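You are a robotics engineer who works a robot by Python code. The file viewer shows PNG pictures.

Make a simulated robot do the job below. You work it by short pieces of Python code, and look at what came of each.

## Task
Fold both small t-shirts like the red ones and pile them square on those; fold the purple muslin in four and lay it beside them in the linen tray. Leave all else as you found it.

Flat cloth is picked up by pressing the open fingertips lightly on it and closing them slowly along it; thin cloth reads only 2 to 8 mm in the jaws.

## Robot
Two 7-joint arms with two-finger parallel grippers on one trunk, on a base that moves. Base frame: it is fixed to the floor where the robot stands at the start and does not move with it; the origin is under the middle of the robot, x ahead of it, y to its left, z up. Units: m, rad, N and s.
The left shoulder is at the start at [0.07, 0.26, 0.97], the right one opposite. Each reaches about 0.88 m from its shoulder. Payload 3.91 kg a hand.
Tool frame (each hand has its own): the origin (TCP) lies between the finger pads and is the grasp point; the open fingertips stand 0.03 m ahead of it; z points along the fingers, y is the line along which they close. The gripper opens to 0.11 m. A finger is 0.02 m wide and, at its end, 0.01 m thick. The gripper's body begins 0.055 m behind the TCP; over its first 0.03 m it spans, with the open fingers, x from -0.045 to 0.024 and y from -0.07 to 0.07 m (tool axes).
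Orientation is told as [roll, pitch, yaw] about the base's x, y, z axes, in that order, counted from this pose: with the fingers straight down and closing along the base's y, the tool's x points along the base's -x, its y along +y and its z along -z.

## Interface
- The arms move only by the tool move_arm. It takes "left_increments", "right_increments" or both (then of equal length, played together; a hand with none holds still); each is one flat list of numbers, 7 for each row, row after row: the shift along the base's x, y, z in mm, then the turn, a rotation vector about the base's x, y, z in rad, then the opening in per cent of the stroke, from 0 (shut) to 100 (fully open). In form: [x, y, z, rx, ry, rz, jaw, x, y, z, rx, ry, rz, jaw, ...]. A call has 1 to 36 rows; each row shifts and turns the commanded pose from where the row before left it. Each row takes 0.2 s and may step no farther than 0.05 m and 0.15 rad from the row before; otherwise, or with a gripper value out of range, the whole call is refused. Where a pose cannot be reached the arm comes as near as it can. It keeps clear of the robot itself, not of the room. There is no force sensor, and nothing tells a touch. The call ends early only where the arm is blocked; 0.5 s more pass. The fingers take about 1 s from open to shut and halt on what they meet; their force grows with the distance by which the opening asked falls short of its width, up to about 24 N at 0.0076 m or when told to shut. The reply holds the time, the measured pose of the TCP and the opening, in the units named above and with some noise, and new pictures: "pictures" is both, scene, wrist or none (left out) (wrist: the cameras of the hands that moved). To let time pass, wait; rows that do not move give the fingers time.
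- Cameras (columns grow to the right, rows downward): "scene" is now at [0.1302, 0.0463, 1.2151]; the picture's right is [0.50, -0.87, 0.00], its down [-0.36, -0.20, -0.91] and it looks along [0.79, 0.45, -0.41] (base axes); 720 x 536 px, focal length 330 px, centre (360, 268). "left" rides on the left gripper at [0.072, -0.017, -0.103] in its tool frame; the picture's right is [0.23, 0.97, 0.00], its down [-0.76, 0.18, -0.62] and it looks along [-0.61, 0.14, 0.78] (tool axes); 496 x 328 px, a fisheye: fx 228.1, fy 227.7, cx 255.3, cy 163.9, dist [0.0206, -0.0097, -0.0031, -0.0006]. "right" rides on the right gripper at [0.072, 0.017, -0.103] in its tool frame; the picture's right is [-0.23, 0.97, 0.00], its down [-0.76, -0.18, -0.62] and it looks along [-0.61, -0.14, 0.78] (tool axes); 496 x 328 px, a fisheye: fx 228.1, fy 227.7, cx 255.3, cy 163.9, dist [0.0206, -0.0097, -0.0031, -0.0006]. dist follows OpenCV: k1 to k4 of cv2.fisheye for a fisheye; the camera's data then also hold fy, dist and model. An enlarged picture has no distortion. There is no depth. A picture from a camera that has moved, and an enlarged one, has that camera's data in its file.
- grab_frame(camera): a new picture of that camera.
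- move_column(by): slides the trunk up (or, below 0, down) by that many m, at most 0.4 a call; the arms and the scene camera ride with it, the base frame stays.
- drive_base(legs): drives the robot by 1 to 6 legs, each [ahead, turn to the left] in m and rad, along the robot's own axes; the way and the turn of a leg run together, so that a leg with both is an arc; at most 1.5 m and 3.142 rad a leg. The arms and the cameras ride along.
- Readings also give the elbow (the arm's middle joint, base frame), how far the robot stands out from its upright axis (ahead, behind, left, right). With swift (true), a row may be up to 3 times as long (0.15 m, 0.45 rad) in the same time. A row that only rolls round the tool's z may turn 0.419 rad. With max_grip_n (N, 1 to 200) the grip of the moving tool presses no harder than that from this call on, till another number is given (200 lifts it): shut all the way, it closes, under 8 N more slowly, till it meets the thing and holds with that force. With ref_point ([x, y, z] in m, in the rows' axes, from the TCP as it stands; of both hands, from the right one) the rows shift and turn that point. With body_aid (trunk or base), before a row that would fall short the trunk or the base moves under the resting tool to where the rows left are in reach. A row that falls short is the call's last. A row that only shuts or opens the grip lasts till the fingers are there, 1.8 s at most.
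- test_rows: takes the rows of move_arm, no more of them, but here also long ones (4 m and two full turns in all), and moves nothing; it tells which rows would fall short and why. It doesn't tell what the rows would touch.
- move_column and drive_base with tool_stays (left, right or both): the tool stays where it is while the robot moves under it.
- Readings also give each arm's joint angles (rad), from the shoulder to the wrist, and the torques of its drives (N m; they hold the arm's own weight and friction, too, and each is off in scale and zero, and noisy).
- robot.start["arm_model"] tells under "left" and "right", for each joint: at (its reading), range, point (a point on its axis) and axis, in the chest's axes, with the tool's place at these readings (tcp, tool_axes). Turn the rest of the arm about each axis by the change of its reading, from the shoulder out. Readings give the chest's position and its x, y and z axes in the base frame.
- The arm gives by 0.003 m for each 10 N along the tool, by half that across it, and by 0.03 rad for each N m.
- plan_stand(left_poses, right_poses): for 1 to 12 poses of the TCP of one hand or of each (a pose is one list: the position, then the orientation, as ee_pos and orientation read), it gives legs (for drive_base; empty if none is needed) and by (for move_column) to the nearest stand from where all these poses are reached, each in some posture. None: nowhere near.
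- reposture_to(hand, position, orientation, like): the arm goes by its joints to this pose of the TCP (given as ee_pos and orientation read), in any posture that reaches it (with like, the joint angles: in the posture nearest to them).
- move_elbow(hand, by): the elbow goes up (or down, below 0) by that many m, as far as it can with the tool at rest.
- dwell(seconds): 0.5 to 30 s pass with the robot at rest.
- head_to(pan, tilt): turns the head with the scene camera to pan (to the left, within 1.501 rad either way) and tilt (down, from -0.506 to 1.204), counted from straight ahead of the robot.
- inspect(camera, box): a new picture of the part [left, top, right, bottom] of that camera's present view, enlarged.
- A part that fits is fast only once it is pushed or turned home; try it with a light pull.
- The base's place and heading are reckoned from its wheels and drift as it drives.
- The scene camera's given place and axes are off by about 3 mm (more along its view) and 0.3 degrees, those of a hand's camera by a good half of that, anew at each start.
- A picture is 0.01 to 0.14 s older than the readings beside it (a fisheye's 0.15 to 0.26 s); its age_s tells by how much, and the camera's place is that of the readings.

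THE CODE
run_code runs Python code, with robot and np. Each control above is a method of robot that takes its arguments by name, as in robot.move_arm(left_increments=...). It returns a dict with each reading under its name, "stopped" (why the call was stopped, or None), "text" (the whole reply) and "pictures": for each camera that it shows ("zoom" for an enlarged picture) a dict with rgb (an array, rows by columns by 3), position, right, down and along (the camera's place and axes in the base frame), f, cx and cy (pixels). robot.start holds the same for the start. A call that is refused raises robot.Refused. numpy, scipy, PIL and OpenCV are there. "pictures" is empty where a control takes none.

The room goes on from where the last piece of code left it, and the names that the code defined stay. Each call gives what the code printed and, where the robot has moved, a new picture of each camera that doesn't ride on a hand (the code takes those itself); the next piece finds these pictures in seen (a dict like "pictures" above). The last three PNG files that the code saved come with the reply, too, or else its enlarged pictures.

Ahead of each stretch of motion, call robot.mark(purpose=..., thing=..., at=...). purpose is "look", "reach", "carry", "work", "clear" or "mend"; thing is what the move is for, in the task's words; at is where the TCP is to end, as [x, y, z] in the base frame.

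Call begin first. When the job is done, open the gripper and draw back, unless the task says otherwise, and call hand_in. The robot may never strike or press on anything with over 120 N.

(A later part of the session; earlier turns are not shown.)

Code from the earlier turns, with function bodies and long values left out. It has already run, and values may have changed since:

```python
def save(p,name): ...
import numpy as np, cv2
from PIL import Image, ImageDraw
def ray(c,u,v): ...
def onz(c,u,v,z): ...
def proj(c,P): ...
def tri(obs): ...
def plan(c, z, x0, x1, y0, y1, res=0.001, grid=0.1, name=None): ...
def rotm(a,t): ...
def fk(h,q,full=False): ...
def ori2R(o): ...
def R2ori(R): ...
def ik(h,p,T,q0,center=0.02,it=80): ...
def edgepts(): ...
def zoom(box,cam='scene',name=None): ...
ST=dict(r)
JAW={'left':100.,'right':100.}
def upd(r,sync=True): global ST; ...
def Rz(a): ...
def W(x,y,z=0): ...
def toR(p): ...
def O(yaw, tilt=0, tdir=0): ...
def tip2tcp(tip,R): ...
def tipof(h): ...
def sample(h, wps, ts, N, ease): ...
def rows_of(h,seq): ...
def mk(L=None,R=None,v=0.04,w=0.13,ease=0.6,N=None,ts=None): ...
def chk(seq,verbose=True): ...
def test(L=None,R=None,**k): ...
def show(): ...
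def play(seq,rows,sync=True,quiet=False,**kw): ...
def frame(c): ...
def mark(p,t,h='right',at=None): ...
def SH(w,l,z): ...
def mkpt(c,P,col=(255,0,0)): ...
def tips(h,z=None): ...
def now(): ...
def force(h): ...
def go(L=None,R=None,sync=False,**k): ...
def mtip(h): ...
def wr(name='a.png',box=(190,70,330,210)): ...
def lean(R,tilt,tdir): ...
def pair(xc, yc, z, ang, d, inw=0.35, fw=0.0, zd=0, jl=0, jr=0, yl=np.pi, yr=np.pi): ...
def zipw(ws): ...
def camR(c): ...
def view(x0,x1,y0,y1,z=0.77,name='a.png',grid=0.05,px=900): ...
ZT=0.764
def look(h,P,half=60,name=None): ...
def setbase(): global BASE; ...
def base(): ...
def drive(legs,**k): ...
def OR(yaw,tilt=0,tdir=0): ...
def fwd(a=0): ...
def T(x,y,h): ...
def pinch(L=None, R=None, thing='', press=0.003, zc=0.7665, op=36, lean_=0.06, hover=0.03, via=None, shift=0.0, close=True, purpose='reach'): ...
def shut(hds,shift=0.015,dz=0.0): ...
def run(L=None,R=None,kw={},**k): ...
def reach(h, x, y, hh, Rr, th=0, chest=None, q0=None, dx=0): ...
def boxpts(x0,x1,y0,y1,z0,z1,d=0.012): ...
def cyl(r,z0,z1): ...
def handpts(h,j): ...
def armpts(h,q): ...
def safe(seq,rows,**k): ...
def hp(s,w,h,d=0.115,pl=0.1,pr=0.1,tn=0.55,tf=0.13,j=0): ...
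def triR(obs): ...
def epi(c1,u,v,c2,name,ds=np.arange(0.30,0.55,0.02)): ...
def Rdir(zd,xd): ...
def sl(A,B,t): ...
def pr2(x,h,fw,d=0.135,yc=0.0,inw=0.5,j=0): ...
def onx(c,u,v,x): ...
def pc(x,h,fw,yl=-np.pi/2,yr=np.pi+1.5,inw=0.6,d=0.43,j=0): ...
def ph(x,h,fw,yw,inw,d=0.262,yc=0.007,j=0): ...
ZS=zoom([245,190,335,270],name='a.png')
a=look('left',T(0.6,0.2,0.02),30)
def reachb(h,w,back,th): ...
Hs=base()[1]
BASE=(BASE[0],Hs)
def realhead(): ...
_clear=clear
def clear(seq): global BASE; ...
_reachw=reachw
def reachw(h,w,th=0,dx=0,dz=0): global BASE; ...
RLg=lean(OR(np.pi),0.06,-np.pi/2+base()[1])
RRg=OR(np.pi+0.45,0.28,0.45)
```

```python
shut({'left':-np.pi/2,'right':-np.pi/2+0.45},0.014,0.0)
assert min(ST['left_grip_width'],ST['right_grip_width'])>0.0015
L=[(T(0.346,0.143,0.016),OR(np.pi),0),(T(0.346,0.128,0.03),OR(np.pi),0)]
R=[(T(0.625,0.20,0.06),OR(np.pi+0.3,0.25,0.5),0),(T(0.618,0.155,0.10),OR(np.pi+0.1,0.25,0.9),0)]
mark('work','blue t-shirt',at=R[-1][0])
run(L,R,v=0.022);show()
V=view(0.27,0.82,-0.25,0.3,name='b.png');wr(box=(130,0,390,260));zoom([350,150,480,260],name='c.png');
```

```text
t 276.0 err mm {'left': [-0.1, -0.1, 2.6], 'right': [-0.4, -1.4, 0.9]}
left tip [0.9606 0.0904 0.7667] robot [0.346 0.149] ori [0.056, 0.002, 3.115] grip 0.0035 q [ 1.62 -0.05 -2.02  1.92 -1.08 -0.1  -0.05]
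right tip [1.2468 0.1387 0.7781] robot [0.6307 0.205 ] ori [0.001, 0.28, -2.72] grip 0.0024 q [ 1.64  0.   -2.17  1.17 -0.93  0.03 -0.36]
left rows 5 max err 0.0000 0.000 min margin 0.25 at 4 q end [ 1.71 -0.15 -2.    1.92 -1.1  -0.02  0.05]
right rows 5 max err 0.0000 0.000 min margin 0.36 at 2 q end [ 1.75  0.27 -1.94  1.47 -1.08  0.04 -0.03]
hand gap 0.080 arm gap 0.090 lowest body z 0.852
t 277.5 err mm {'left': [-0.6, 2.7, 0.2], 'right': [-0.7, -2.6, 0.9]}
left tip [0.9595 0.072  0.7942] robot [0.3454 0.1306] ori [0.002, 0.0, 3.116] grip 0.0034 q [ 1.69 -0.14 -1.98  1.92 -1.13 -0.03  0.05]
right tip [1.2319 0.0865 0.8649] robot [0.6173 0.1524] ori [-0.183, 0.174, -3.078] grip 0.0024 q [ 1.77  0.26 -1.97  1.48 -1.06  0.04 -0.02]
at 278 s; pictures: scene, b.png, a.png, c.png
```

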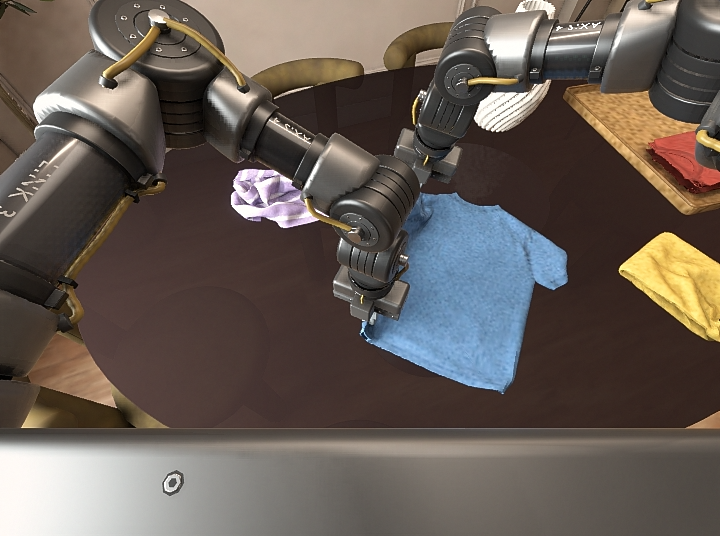

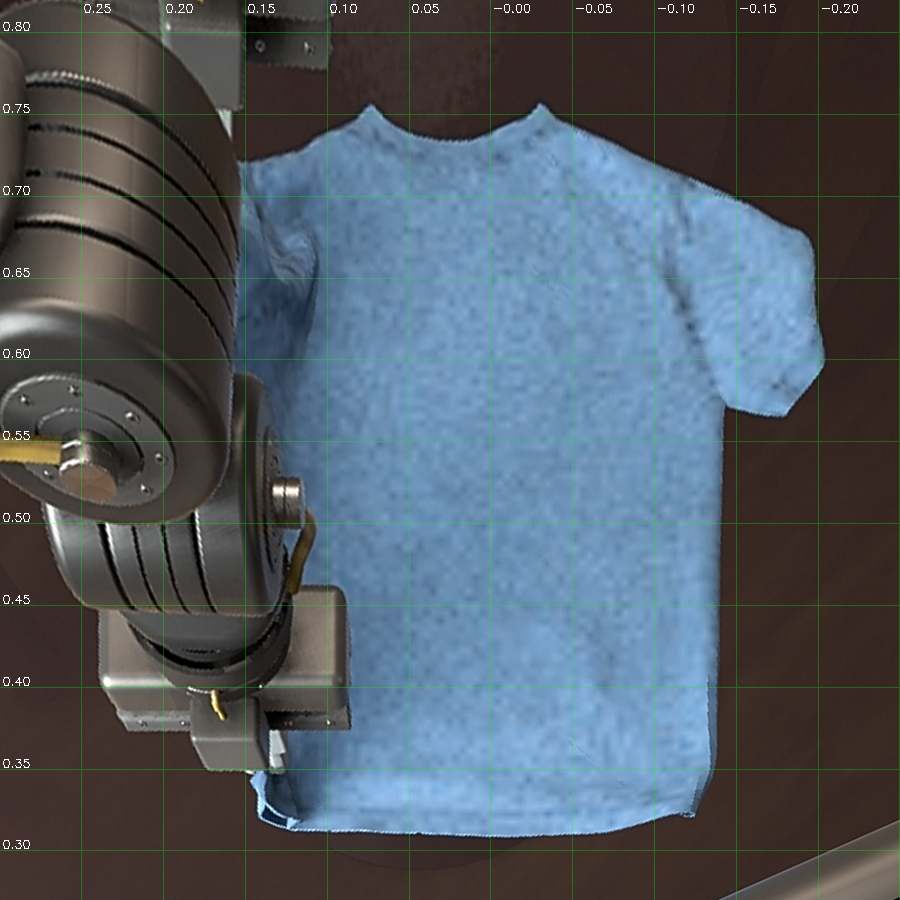

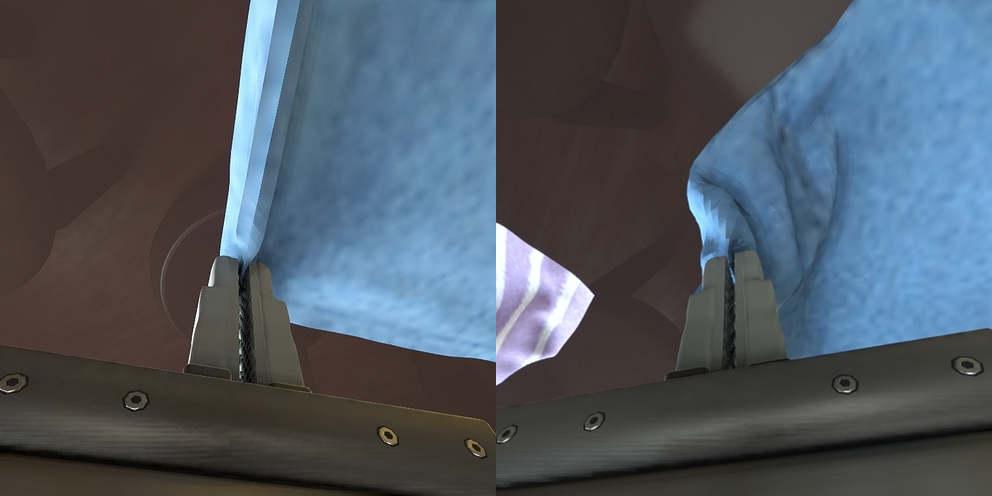

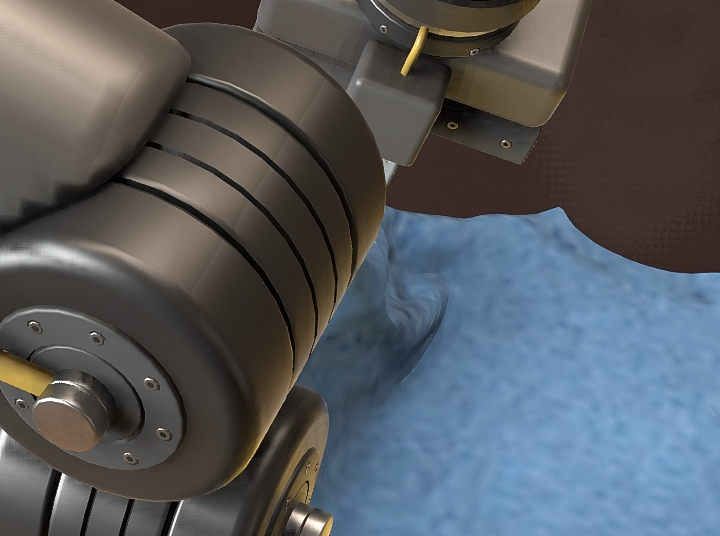

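```python
L=[(T(0.344,0.110,0.035),OR(np.pi,0.03,np.pi/2),0),(T(0.344,0.094,0.03),OR(np.pi,0.06,np.pi/2),0),(T(0.344,0.084,0.02),OR(np.pi,0.08,np.pi/2),0)]
R=[(T(0.615,0.105,0.102),OR(np.pi,0.35,1.2),0),(T(0.612,0.05,0.075),OR(np.pi,0.5,1.4),0),(T(0.61,0.008,0.032),OR(np.pi,0.65,1.5),0)]
mark('work','blue t-shirt',at=R[-1][0])
run(L,R,v=0.02);show()
V=view(0.27,0.82,-0.25,0.3,name='b.png');wa,wb=wr(box=(90,0,410,320))
```

```text
left rows 10 max err 0.0000 0.000 min margin 0.07 at 9 q end [ 1.69 -0.33 -2.    1.8  -1.17  0.02  0.13]
right rows 10 max err 0.0000 0.000 min margin 0.42 at 0 q end [ 1.29  0.94 -1.6   1.77 -0.73 -0.01 -0.42]
hand gap 0.088 arm gap 0.121 lowest body z 0.820
t 280.5 err mm {'left': [0.2, 1.2, -0.9], 'right': [-0.2, -4.2, 0.5]}
left tip [0.9572 0.0267 0.7831] robot [0.3442 0.0853] ori [-0.081, 0.003, 3.114] grip 0.0032 q [ 1.68 -0.32 -1.99  1.8  -1.19  0.    0.12]
right tip [ 1.2205 -0.0619  0.7965] robot [0.6099 0.0038] ori [-0.65, 0.041, 3.101] grip 0.0024 q [ 1.51  0.93 -1.96  1.8  -0.52  0.04 -0.34]
at 281 s; pictures: scene, b.png, a.png
```

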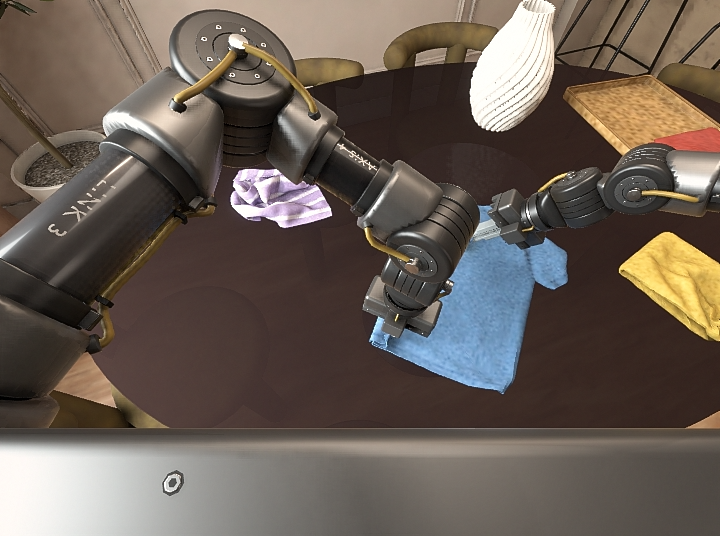

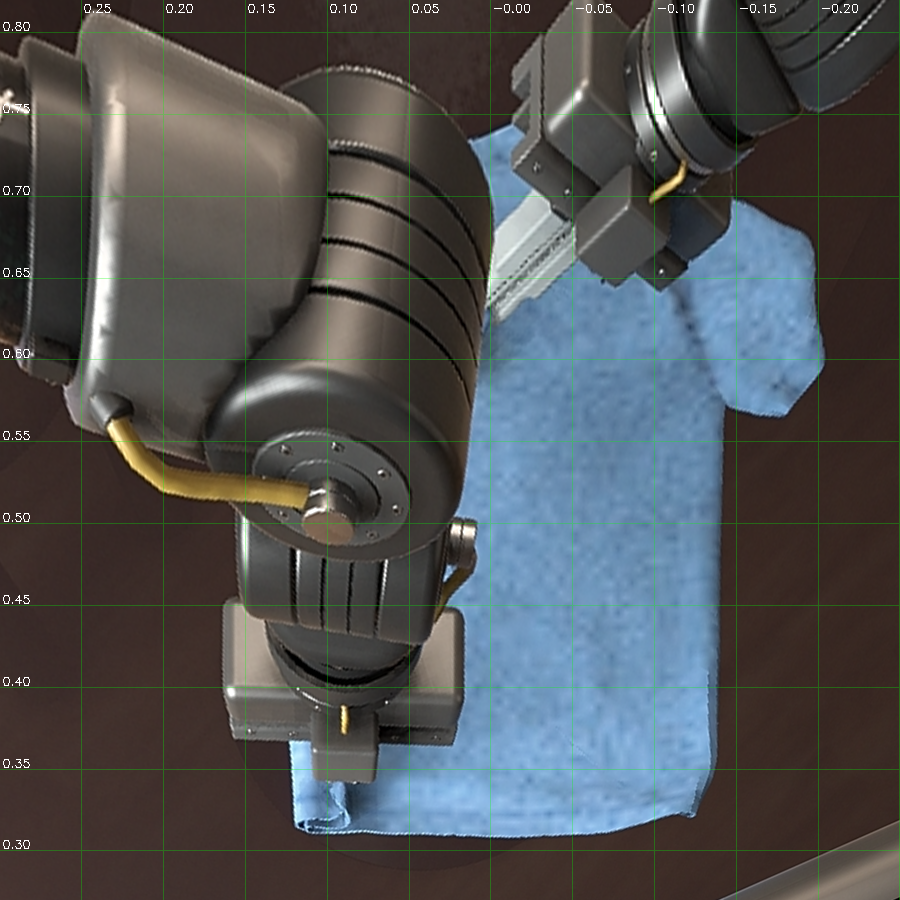

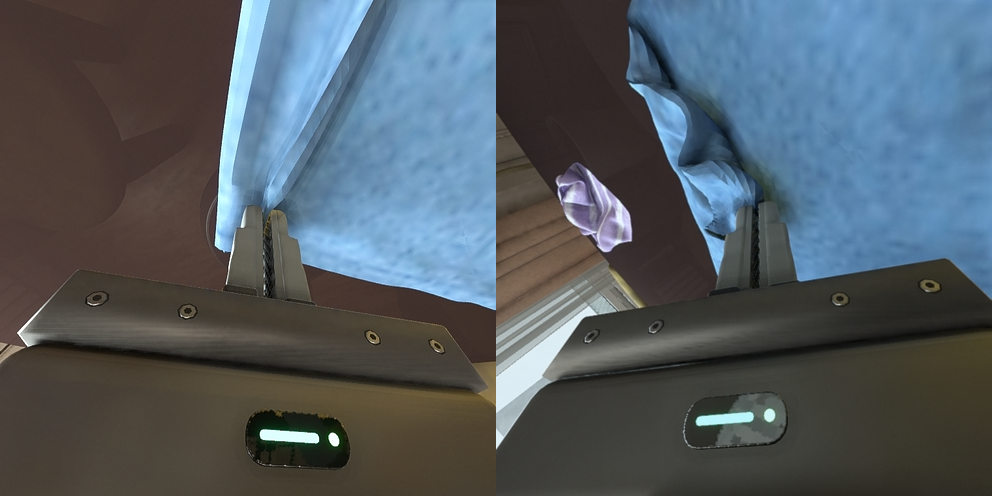

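```python
a=plan(camR(frame('left')),0.772,0.28,0.8,-0.05,0.2,0.0007,0.05);b=plan(camR(frame('right')),0.772,0.28,0.8,-0.05,0.2,0.0007,0.05)
Image.fromarray(np.hstack([a,b])).save('a.png')
```

```text
at 281 s; pictures: a.png
```

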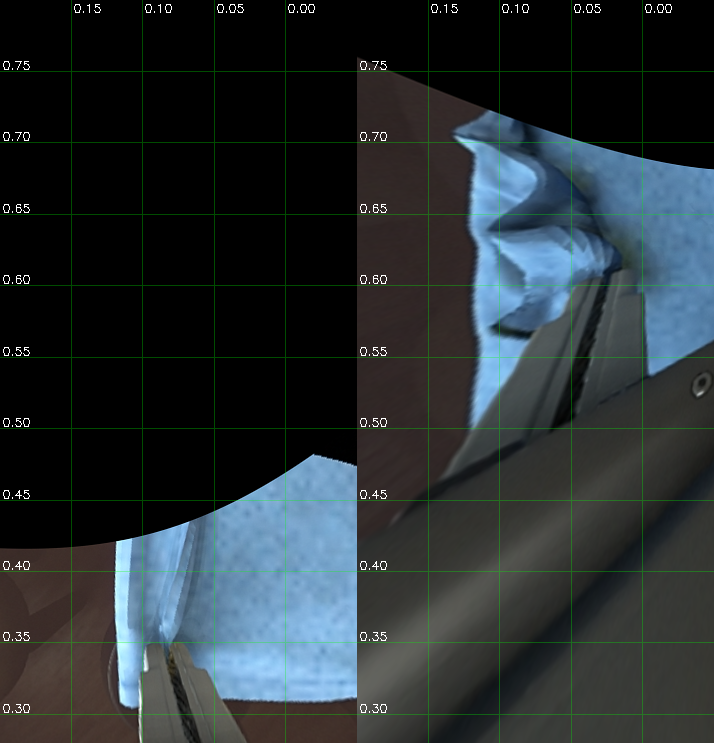

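```python
L=[(T(0.344,0.076,0.034),OR(np.pi,0.03,-np.pi/2),0),(T(0.344,0.064,0.021),OR(np.pi,0.08,-np.pi/2),0)]
R=[(T(0.61,-0.003,0.045),OR(np.pi,0.65,1.5),0),(T(0.61,-0.018,0.026),OR(np.pi,0.7,1.5),0)]
run(L,R,v=0.012)
L=[(T(0.344,0.061,0.021),OR(np.pi,0.1,-np.pi/2),20),(T(0.344,0.03,0.035),OR(np.pi,0.3,-np.pi/2),26),(T(0.35,0.06,0.09),OR(np.pi,0.2,-np.pi/2),32),(T(0.40,0.30,0.14),OR(np.pi,0.0,0),38)]
R=[(T(0.61,-0.021,0.028),OR(np.pi,0.7,1.5),20),(T(0.61,-0.05,0.045),OR(np.pi,0.65,1.5),26),(T(0.58,-0.07,0.09),OR(np.pi,0.4,1.5),32),(T(0.50,-0.08,0.14),OR(np.pi,0.0,0),38)]
mark('clear','blue t-shirt',at=R[-1][0])
run(L,R,ts=[0,2,4.5,7,13],ease=0.2);show()
V=view(0.27,0.82,-0.25,0.3,name='b.png');zoom([380,165,510,265],name='a.png');
```

```text
left rows 4 max err 0.0000 0.000 min margin 0.11 at 0 q end [ 1.64 -0.24 -1.95  1.84 -1.09 -0.04  0.07]
right rows 4 max err 0.0000 0.000 min margin 0.70 at 1 q end [ 1.27  1.02 -1.64  1.78 -0.63  0.05 -0.48]
hand gap 0.145 arm gap 0.197 lowest body z 0.809
t 281.9 err mm {'left': [1.0, -1.0, 0.7], 'right': [-0.1, -1.4, -0.7]}
left rows 13 max err 0.0000 0.000 min margin 0.17 at 0 q end [ 1.99  0.23 -2.07  1.89 -1.07  0.27 -0.36]
right rows 13 max err 0.0000 0.000 min margin 0.27 at 12 q end [ 2.04  0.7  -2.11  2.24 -1.18  0.14  0.32]
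hand gap 0.153 arm gap 0.195 lowest body z 0.809
t 285.6 err mm {'left': [-3.4, 0.1, -1.4], 'right': [-1.0, -4.3, -0.2]}
left tip [1.0152 0.2399 0.9026] robot [0.3965 0.3   ] ori [0.002, -0.003, 3.112] grip 0.0421 q [ 1.92  0.26 -1.96  1.89 -1.18  0.23 -0.39]
right tip [ 1.1075 -0.147   0.9038] robot [ 0.4992 -0.0844] ori [0.001, 0.002, 3.112] grip 0.0419 q [ 1.99  0.73 -2.02  2.25 -1.25  0.14  0.32]
at 286 s; pictures: scene, b.png, a.png
```

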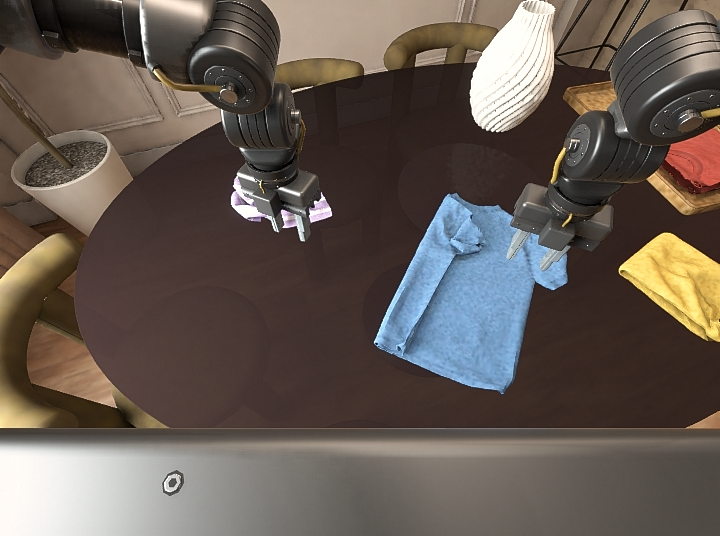

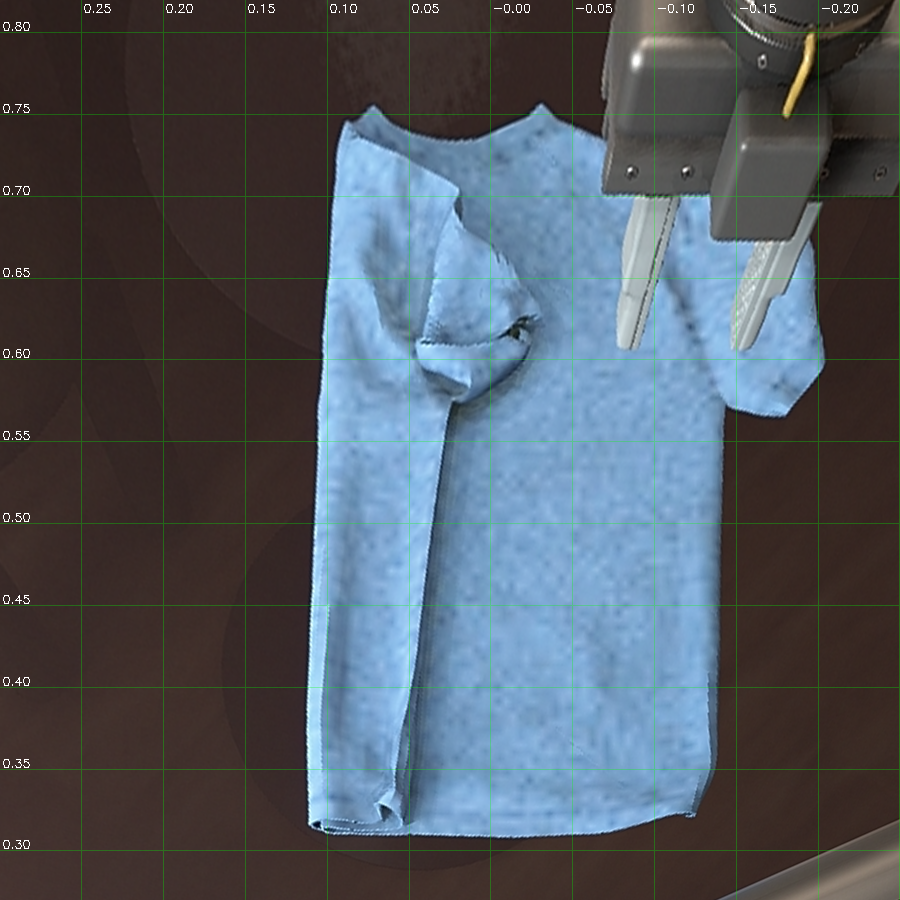

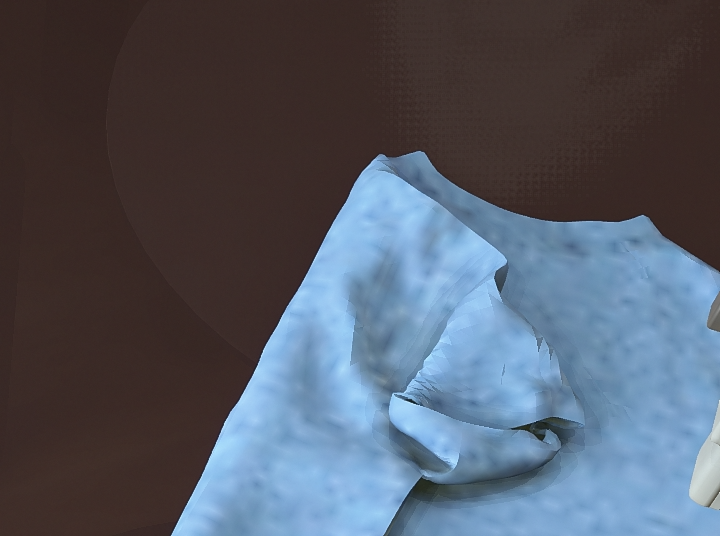

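```python
ZS=zoom([435,205,505,265],name='a.png');a=look('right',T(0.61,0.02,0.015),32,'b.png');b=look('left',T(0.61,0.02,0.015),25,'c.png')
```

```text
at 286 s; pictures: a.png, b.png, c.png
```

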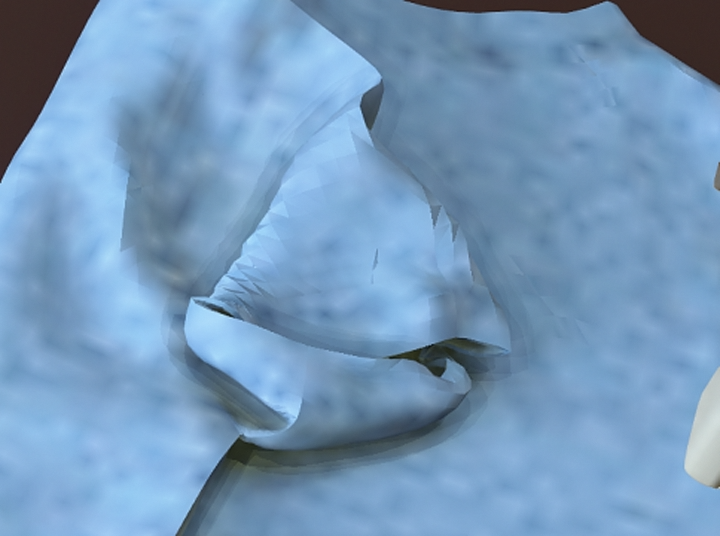

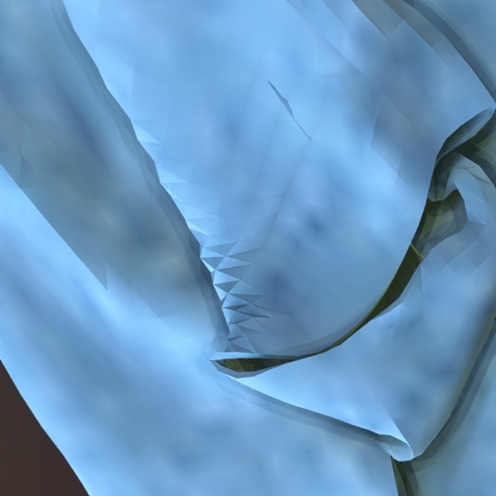

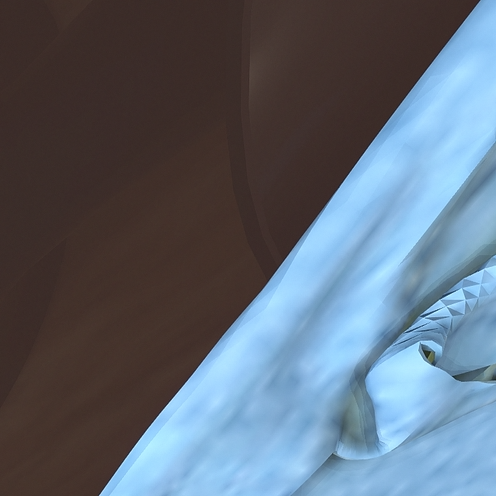

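```python
print(*triR([(ZS,191,298),(a,211,360)]),*triR([(ZS,191,298),(b,421,344)]))
print(*triR([(ZS,240,437),(a,393,460)]),*triR([(ZS,375,265),(a,290,110)]))
```

```text
[0.593  0.0443 0.7895] [0.0013, 0.0013] [0.5879 0.045  0.799 ] [0.0014, 0.0014]
[0.5668 0.0219 0.7776] [0.0016, 0.0016] [0.6244 0.0054 0.7859] [0.0015, 0.0015]
at 286 s; pictures: none, as the robot has not moved
```

```python
mark('reach','blue t-shirt',at=T(0.345,-0.125,0.15))
r=drive([[0,-0.80]]);REAL=BASE;BASE=(BASE[0],Hs);print(REAL[1]-Hs)
V=view(0.27,0.82,-0.25,0.2,name='b.png');show()
```

```text
t 288.4 base [0.6126, -0.0518, -0.45] (array([ 0.6102, -0.0507,  1.1602]), np.float64(-0.4493807534554594))
-0.4223765151392033
left tip [ 1.0961 -0.1565  0.9037] robot [ 0.4886 -0.0926] ori [0.0, -0.003, 2.275] grip 0.0421 q [ 1.92  0.26 -1.96  1.89 -1.18  0.23 -0.39]
right tip [ 0.8706 -0.4856  0.9049] robot [ 0.272  -0.4277] ori [-0.001, 0.003, 2.271] grip 0.0419 q [ 1.99  0.73 -2.02  2.25 -1.25  0.14  0.32]
at 288 s; pictures: scene, b.png
```

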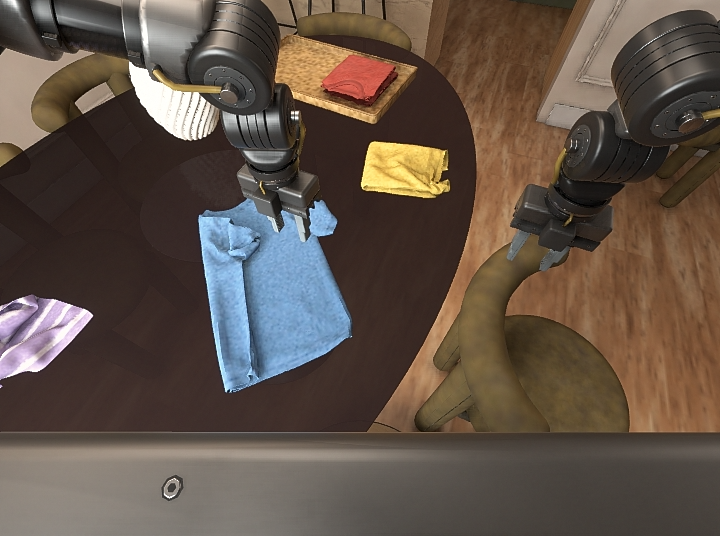

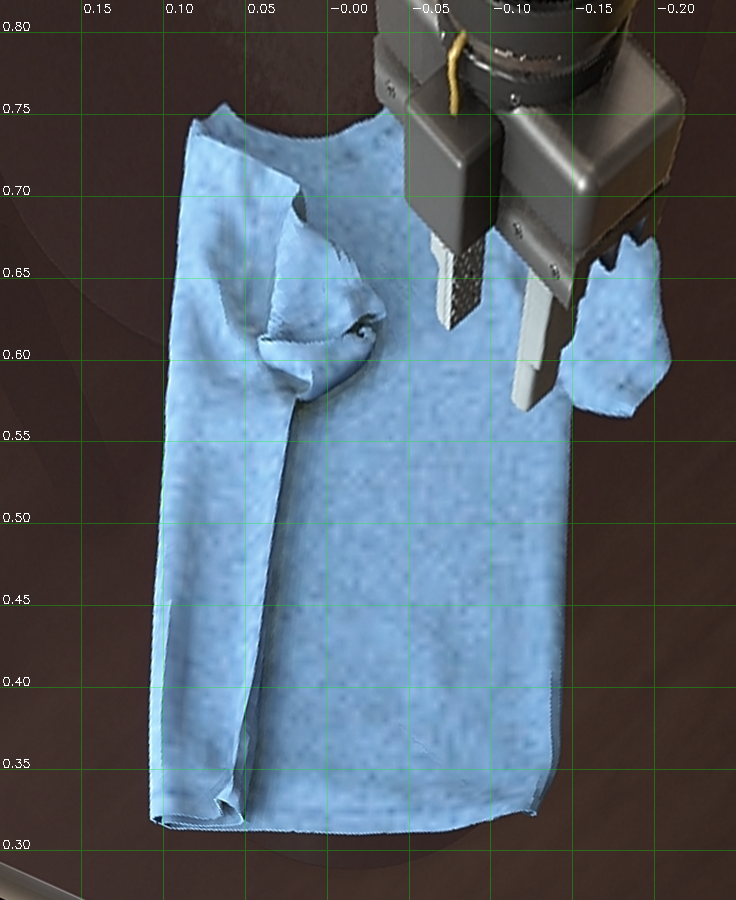

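```python
for th in(0,0.1):
    print(th,'R',reachw('right',(T(0.348,-0.128,0),OR(np.pi)),th),[reachw('right',(T(0.348,-0.019,0.02),OR(np.pi,t,np.pi/2)),th) for t in(0,0.1,0.2,0.3)],'L',[reachw('left',(T(0.625,-0.194,0),OR(np.pi,t,0)),th) for t in(0.0,0.15,0.3)],reachw('left',(T(0.62,0.016,0.03),OR(np.pi,0.6,-np.pi/2)),th))
```

```text
0 R 0.24 e1.86 ['    -     ', '0.06 e1.73', '0.15 e1.78', '0.23 e1.81'] L ['0.27 e0.69', '0.31 e0.91', '0.30 e1.07'] 0.69 e1.71
0.1 R 0.33 e1.95 ['0.06 e1.77', '0.15 e1.83', '0.23 e1.87', '0.32 e1.91'] L ['    -     ', '0.14 e0.62', '0.22 e0.84'] 0.67 e1.61
at 288 s; pictures: none, as the robot has not moved
```

```python
RRg=lean(OR(np.pi),0.06,np.pi/2+base()[1]);RLg=lean(OR(np.pi,0.12,0),0.08,np.pi/2+base()[1])
mark('reach','blue t-shirt',at=T(0.348,-0.128,0.03))
run(R=[(T(0.345,-0.16,0.07),RRg,37),(T(0.348,-0.128,0.0),RRg,37)],L=[(T(0.615,-0.19,0.07),RLg,38),(T(0.625,-0.195,0.002),RLg,38)],ease=0.8,v=0.035);show()
wr(box=(160,50,360,250))
```

```text
left rows 12 max err 0.0000 0.000 min margin 0.23 at 11 q end [ 1.55 -0.18 -2.2   0.73 -1.18  0.3  -0.16]
right rows 12 max err 0.0000 0.000 min margin 0.24 at 1 q end [ 1.61 -0.11 -2.01  1.88 -1.08 -0.09 -0.04]
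hand gap 0.083 arm gap 0.059 lowest body z 0.842
t 291.2 err mm {'left': [0.0, -0.3, 2.4], 'right': [1.6, 2.6, 2.0]}
left tip [ 1.2299 -0.2629  0.7684] robot [ 0.6251 -0.1953] ori [-0.079, 0.124, 3.107] grip 0.0414 q [ 1.55 -0.18 -2.2   0.72 -1.18  0.31 -0.16]
right tip [ 0.9563 -0.1857  0.7659] robot [ 0.3496 -0.1256] ori [-0.052, 0.002, 3.124] grip 0.041 q [ 1.61 -0.12 -2.01  1.87 -1.08 -0.08 -0.04]
at 291 s; pictures: scene, a.png
```

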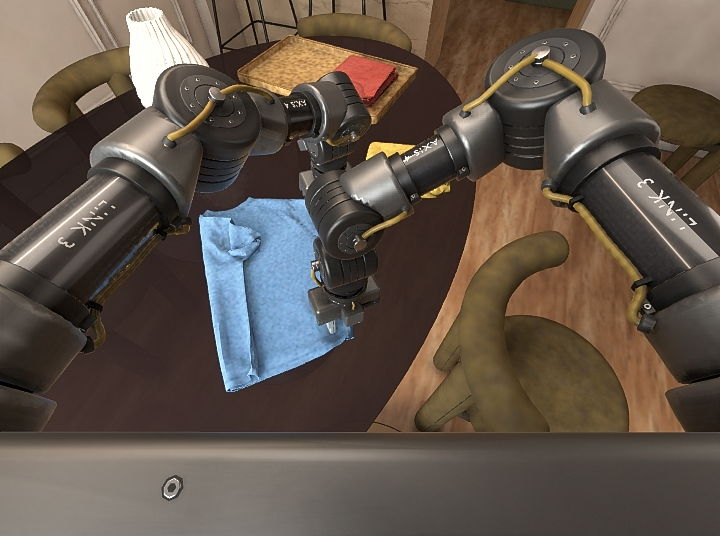

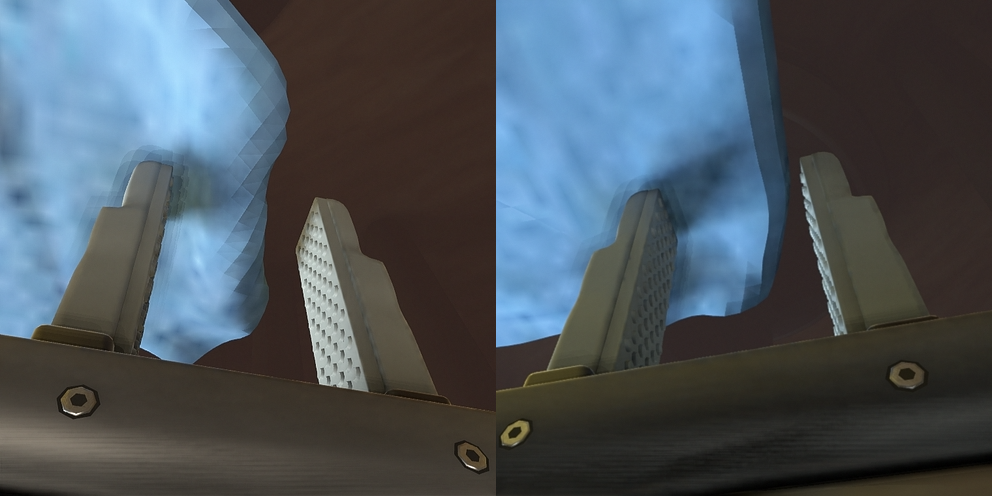

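```python
shut({'left':np.pi/2,'right':np.pi/2},0.014,0.0005)
assert min(ST['left_grip_width'],ST['right_grip_width'])>0.0025
R=[(T(0.348,-0.106,0.018),OR(np.pi),0),(T(0.347,-0.088,0.036),OR(np.pi),0),(T(0.347,-0.064,0.042),OR(np.pi,0.03,np.pi/2),0),(T(0.347,-0.043,0.036),OR(np.pi,0.1,np.pi/2),0),(T(0.347,-0.028,0.025),OR(np.pi,0.13,np.pi/2),0)]
L=[(T(0.624,-0.17,0.04),OR(np.pi,0.15,-0.3),0),(T(0.622,-0.135,0.075),OR(np.pi,0.2,-0.8),0),(T(0.62,-0.082,0.092),OR(np.pi,0.35,-1.2),0),(T(0.62,-0.03,0.072),OR(np.pi,0.5,-1.4),0),(T(0.62,0.003,0.045),OR(np.pi,0.62,-1.5),0)]
mark('work','blue t-shirt',at=L[-1][0])
run(L,R,v=0.02);show()
V=view(0.27,0.82,-0.25,0.2,name='b.png')
a=plan(camR(frame('left')),0.772,0.28,0.8,-0.15,0.13,0.0007,0.05);b=plan(camR(frame('right')),0.772,0.28,0.8,-0.15,0.13,0.0007,0.05)
Image.fromarray(np.hstack([a,b])).save('a.png')
```

```text
t 292.9 err mm {'left': [0.2, 1.3, 1.2], 'right': [0.1, -0.0, 1.3]}
left tip [ 1.2305 -0.2473  0.7679] robot [ 0.6253 -0.1797] ori [-0.078, 0.125, 3.107] grip 0.0044 q [ 1.57 -0.11 -2.16  0.84 -1.18  0.24 -0.13]
right tip [ 0.9552 -0.1743  0.7659] robot [ 0.3481 -0.1142] ori [-0.055, 0.001, 3.115] grip 0.0053 q [ 1.61 -0.15 -2.    1.86 -1.09 -0.08 -0.02]
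left rows 14 max err 0.0000 0.000 min margin 0.29 at 0 q end [ 1.34  0.96 -1.62  1.76 -0.77  0.02 -0.41]
right rows 14 max err 0.0000 0.000 min margin 0.11 at 13 q end [ 1.61 -0.29 -1.91  1.78 -1.09 -0.04  0.06]
hand gap 0.089 arm gap 0.080 lowest body z 0.837
t 296.9 err mm {'left': [0.2, 0.8, 1.1], 'right': [2.4, 0.8, -0.2]}
left tip [ 1.2302 -0.0637  0.8101] robot [0.6201 0.0038] ori [0.619, 0.037, 3.131] grip 0.0039 q [ 1.52  0.94 -1.91  1.78 -0.61  0.06 -0.34]
right tip [ 0.9587 -0.0874  0.7887] robot [ 0.3493 -0.0273] ori [-0.126, -0.004, 3.118] grip 0.0031 q [ 1.62 -0.3  -1.92  1.77 -1.08 -0.03  0.06]
at 297 s; pictures: scene, b.png, a.png
```

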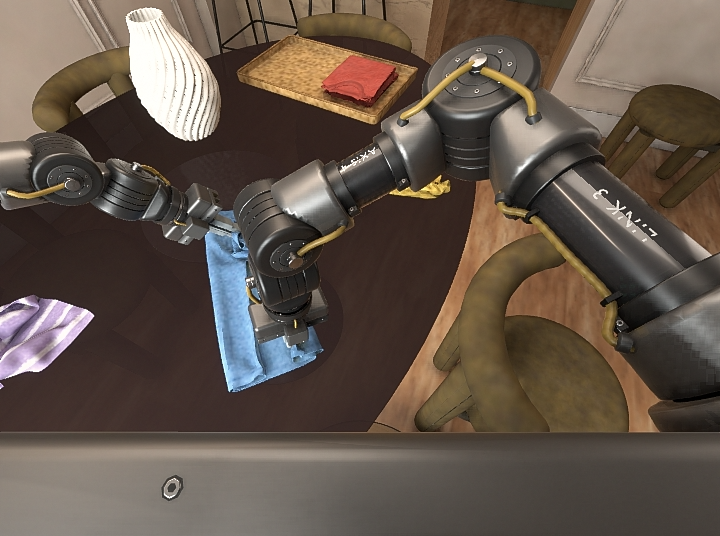

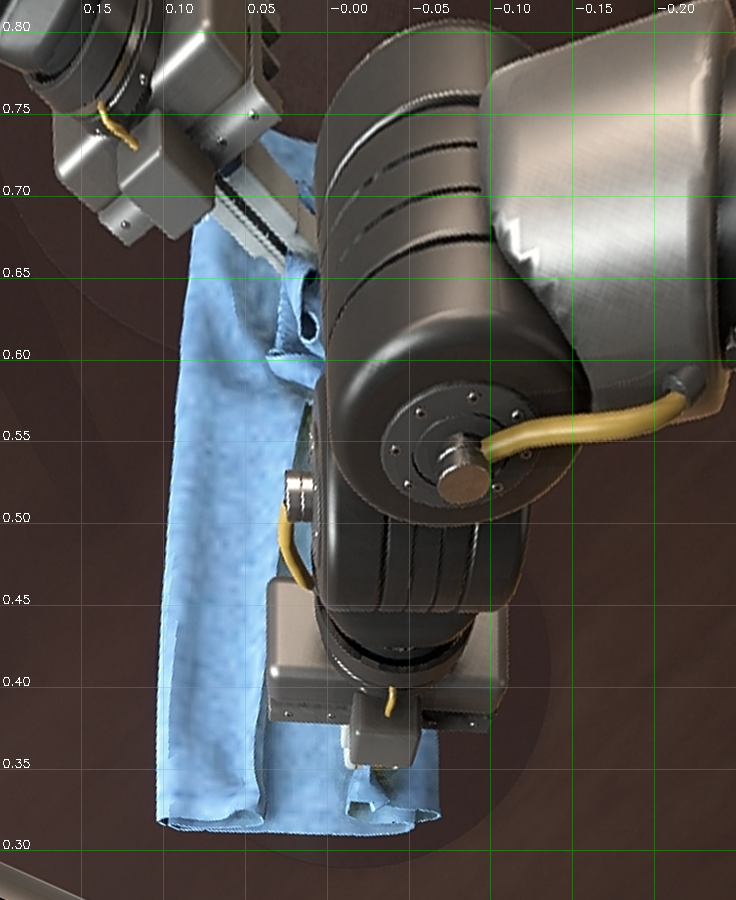

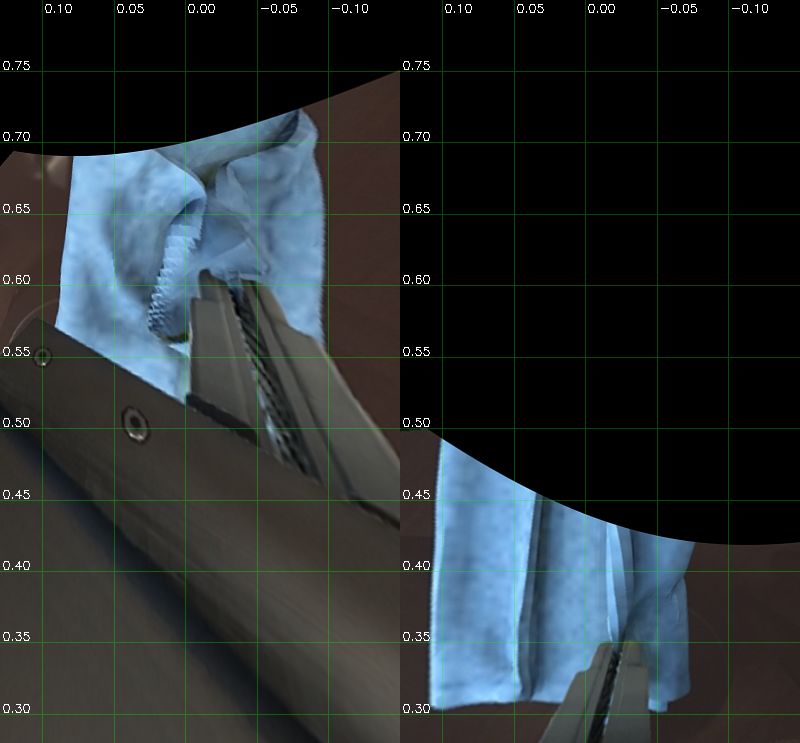

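```python
R=[(T(0.347,-0.021,0.019),OR(np.pi,0.15,np.pi/2),0),(T(0.347,-0.018,0.019),OR(np.pi,0.16,np.pi/2),20),(T(0.347,0.015,0.03),OR(np.pi,0.35,np.pi/2),26),(T(0.35,-0.01,0.09),OR(np.pi,0.25,np.pi/2),32),(T(0.36,-0.29,0.14),OR(np.pi-0.4,0.0,0),42)]
L=[(T(0.62,0.016,0.034),OR(np.pi,0.68,-1.5),0),(T(0.62,0.019,0.035),OR(np.pi,0.68,-1.5),20),(T(0.62,0.05,0.05),OR(np.pi,0.65,-1.5),26),(T(0.58,0.07,0.09),OR(np.pi,0.4,-1.5),32),(T(0.50,0.03,0.14),OR(np.pi-0.4,0.0,0),42)]
mark('clear','blue t-shirt',at=R[-1][0])
run(L,R,ts=[0,2,4,6.5,9,16],ease=0.1);show()
r=drive([[0,0.40]]);print(BASE[1]-Hs)
V=view(0.27,0.82,-0.2,0.2,name='b.png');zoom([290,170,430,380],name='a.png');
```

```text
left rows 18 max err 0.0000 0.000 min margin 0.31 at 13 q end [ 2.02  0.57 -2.09  2.17 -1.14  0.16 -0.01]
right rows 18 max err 0.0000 0.000 min margin 0.11 at 0 q end [ 2.    0.26 -2.04  2.05 -1.07  0.21  0.16]
hand gap 0.120 arm gap 0.166 lowest body z 0.819
t 302.0 err mm {'left': [-1.6, 0.3, -0.2], 'right': [4.2, 0.5, 0.2]}
left tip [ 1.1094 -0.0339  0.9038] robot [0.4985 0.0303] ori [0.0, 0.002, 2.715] grip 0.052 q [ 1.96  0.59 -1.99  2.17 -1.23  0.15 -0.01]
right tip [ 0.9665 -0.3499  0.9042] robot [ 0.3642 -0.2895] ori [0.001, 0.0, 2.722] grip 0.0464 q [ 1.91  0.29 -1.91  2.03 -1.22  0.18  0.12]
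t 303.9 base [0.6098, -0.0494, -0.048] (array([ 0.6107, -0.049 ,  1.1598]), np.float64(-0.047316743564482344))
-0.020312505248226236
at 304 s; pictures: scene, b.png, a.png
```

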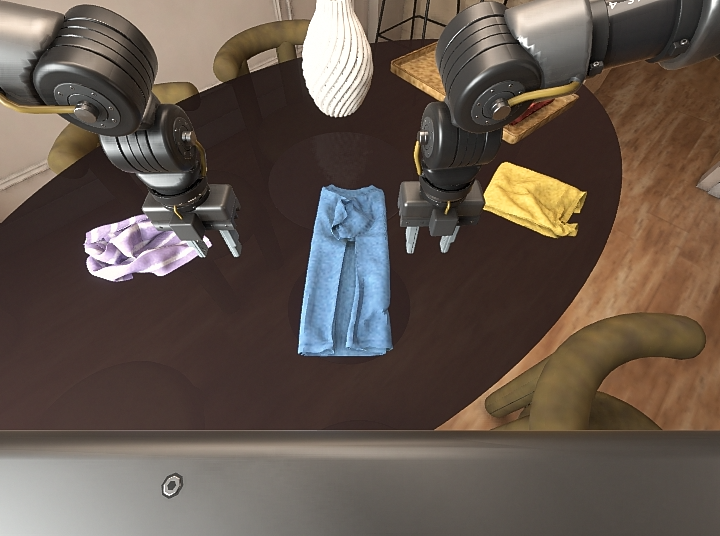

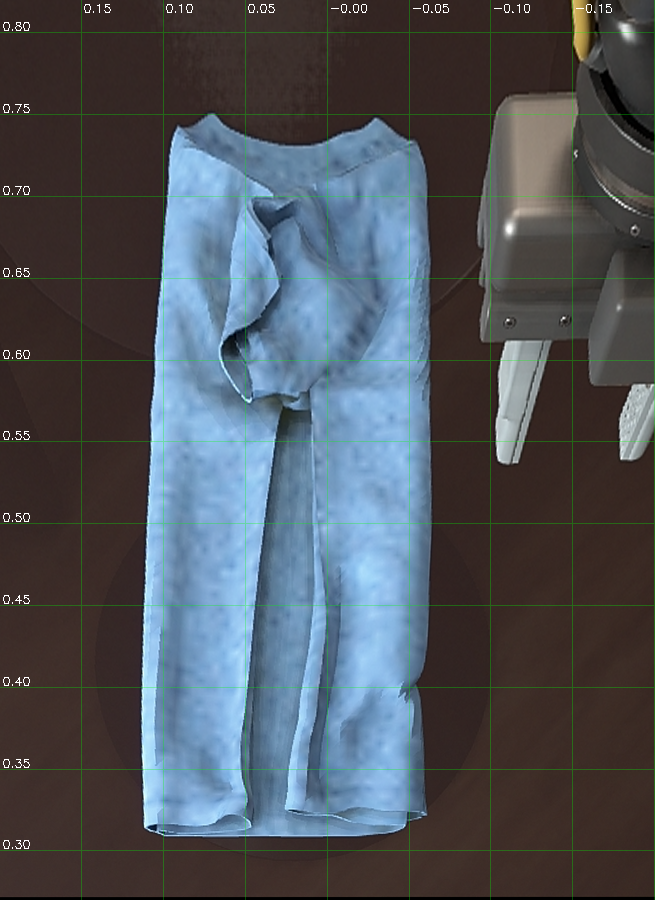

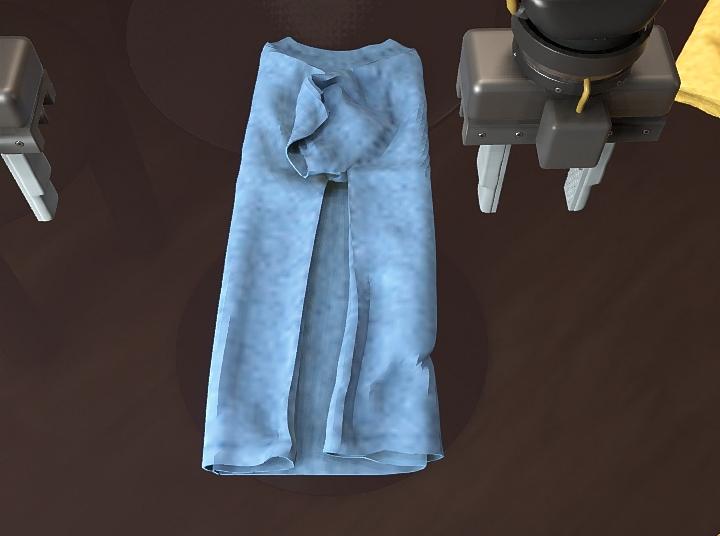

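```python
ZS=zoom([315,180,395,250],name='a.png');a=look('left',T(0.62,0.04,0.025),35,'b.png');b=look('right',T(0.62,0.03,0.025),35,'c.png')
```

```text
at 304 s; pictures: a.png, b.png, c.png
```

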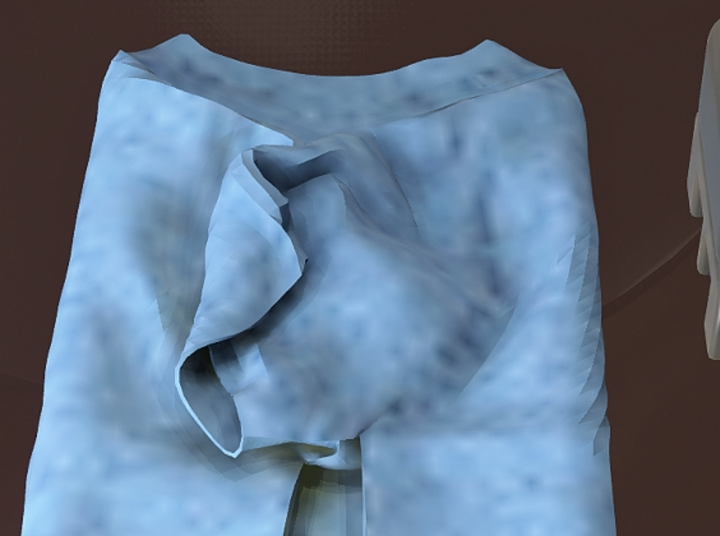

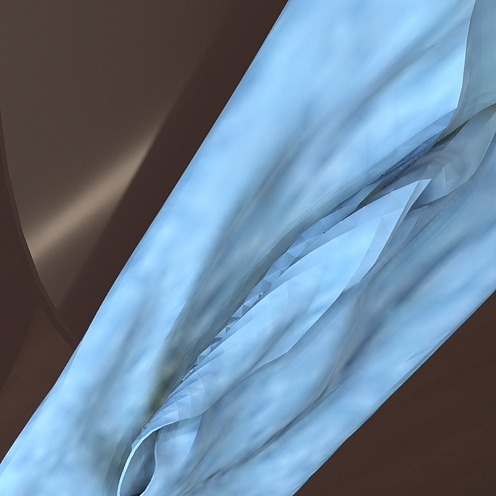

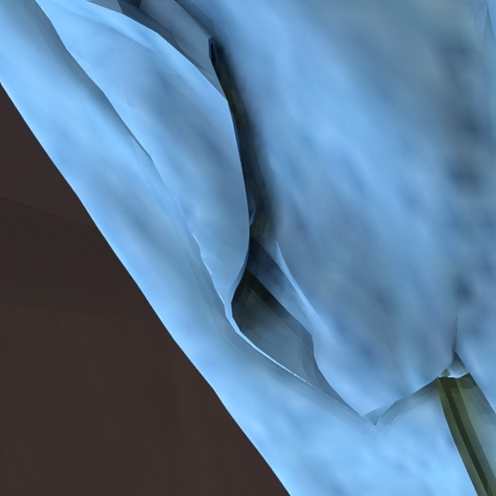

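```python
print(*triR([(ZS,243,150),(a,430,180)]));print(*triR([(ZS,305,265),(b,247,215)]),*triR([(ZS,305,265),(a,290,350)]));print(*triR([(ZS,236,456),(b,368,420)]),*triR([(ZS,178,370),(b,232,315)]))
```

```text
[0.6464 0.0441 0.8221] [0.0006, 0.0006]
[0.5966 0.0233 0.8227] [0.0036, 0.0036] [0.6154 0.0264 0.805 ] [0.001, 0.001]
[0.5582 0.0449 0.7901] [0.0, 0.0] [0.5869 0.0626 0.7937] [0.0003, 0.0003]
at 304 s; pictures: none, as the robot has not moved
```

```python
Rg=OR(np.pi,0.25,-1.0)
mark('mend','blue t-shirt',at=T(0.633,0.04,0.07))
run(L=[(T(0.62,0.055,0.10),Rg,36),(T(0.633,0.039,0.037),Rg,36)],ease=0.8,v=0.035);show()
zoom((160,50,360,250),'left','a.png');
```

```text
left rows 11 max err 0.0000 0.000 min margin 0.31 at 0 q end [ 1.59  0.12 -1.92  1.2  -1.    0.11 -0.44]
hand gap 0.100 arm gap 0.119 lowest body z 0.866
t 307.1 err mm {'left': [-0.9, -0.5, -0.7]}
left tip [ 1.2439 -0.0404  0.8003] robot [0.6321 0.0386] ori [0.21, 0.133, 3.111] grip 0.04 q [ 1.62  0.11 -2.01  1.23 -0.93  0.15 -0.38]
right tip [ 1.0547 -0.1884  0.9029] robot [ 0.4501 -0.1183] ori [0.001, -0.001, 3.121] grip 0.0464 q [ 1.9   0.29 -1.91  2.03 -1.22  0.18  0.12]
at 307 s; pictures: scene, a.png
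```

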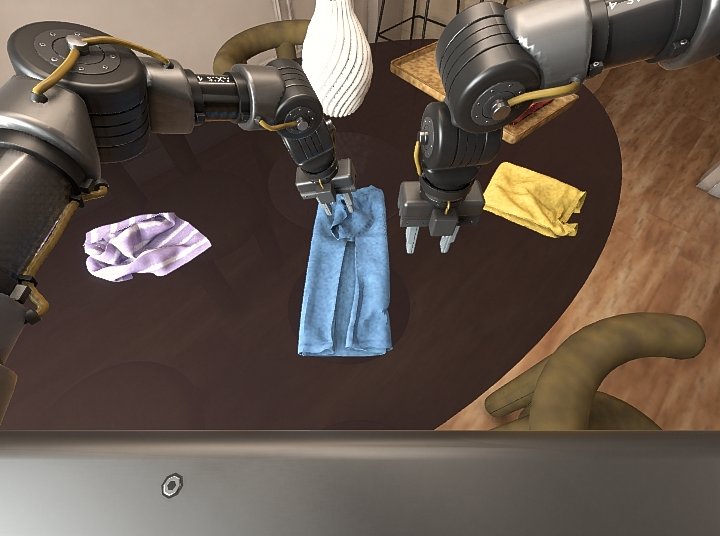

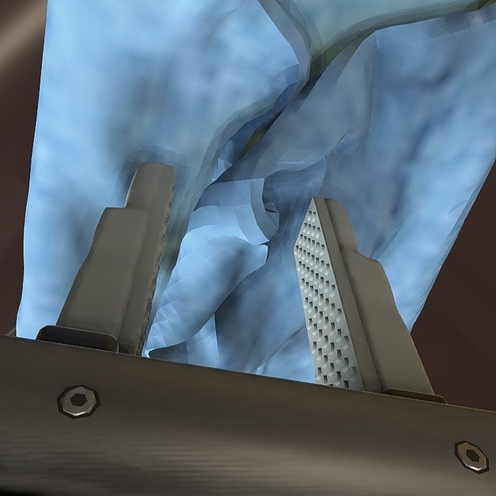

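```python
import inspect as _i
print(toR(tipof('left')), toR(mtip('left')), JAW)
view(0.2,0.9,-0.3,0.4,ZT+0.01,'v.png')
wr('left.png') if False else None
```

```text
[0.633 0.039 0.801] [0.6321 0.0386 0.8003] {'left': np.float64(36.0), 'right': np.float64(42.0)}
at 307 s; pictures: v.png
```

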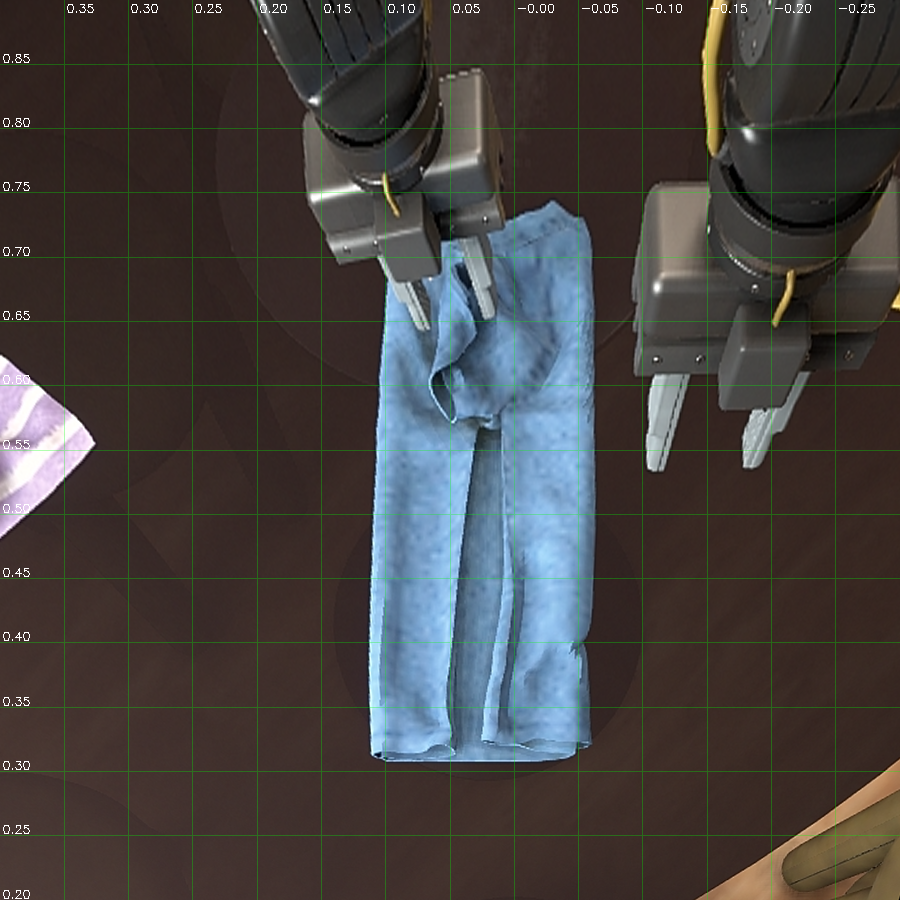

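```python
c=frame('left');Image.fromarray(c['rgb']).resize((992,656),Image.LANCZOS).save('l.png')
z=look('left',W(0.64,0.04,0.80),75,'lz.png')
c2=frame('right');Image.fromarray(c2['rgb']).resize((992,656),Image.LANCZOS).save('r.png')
```

```text
at 307 s; pictures: l.png, lz.png, r.png
```

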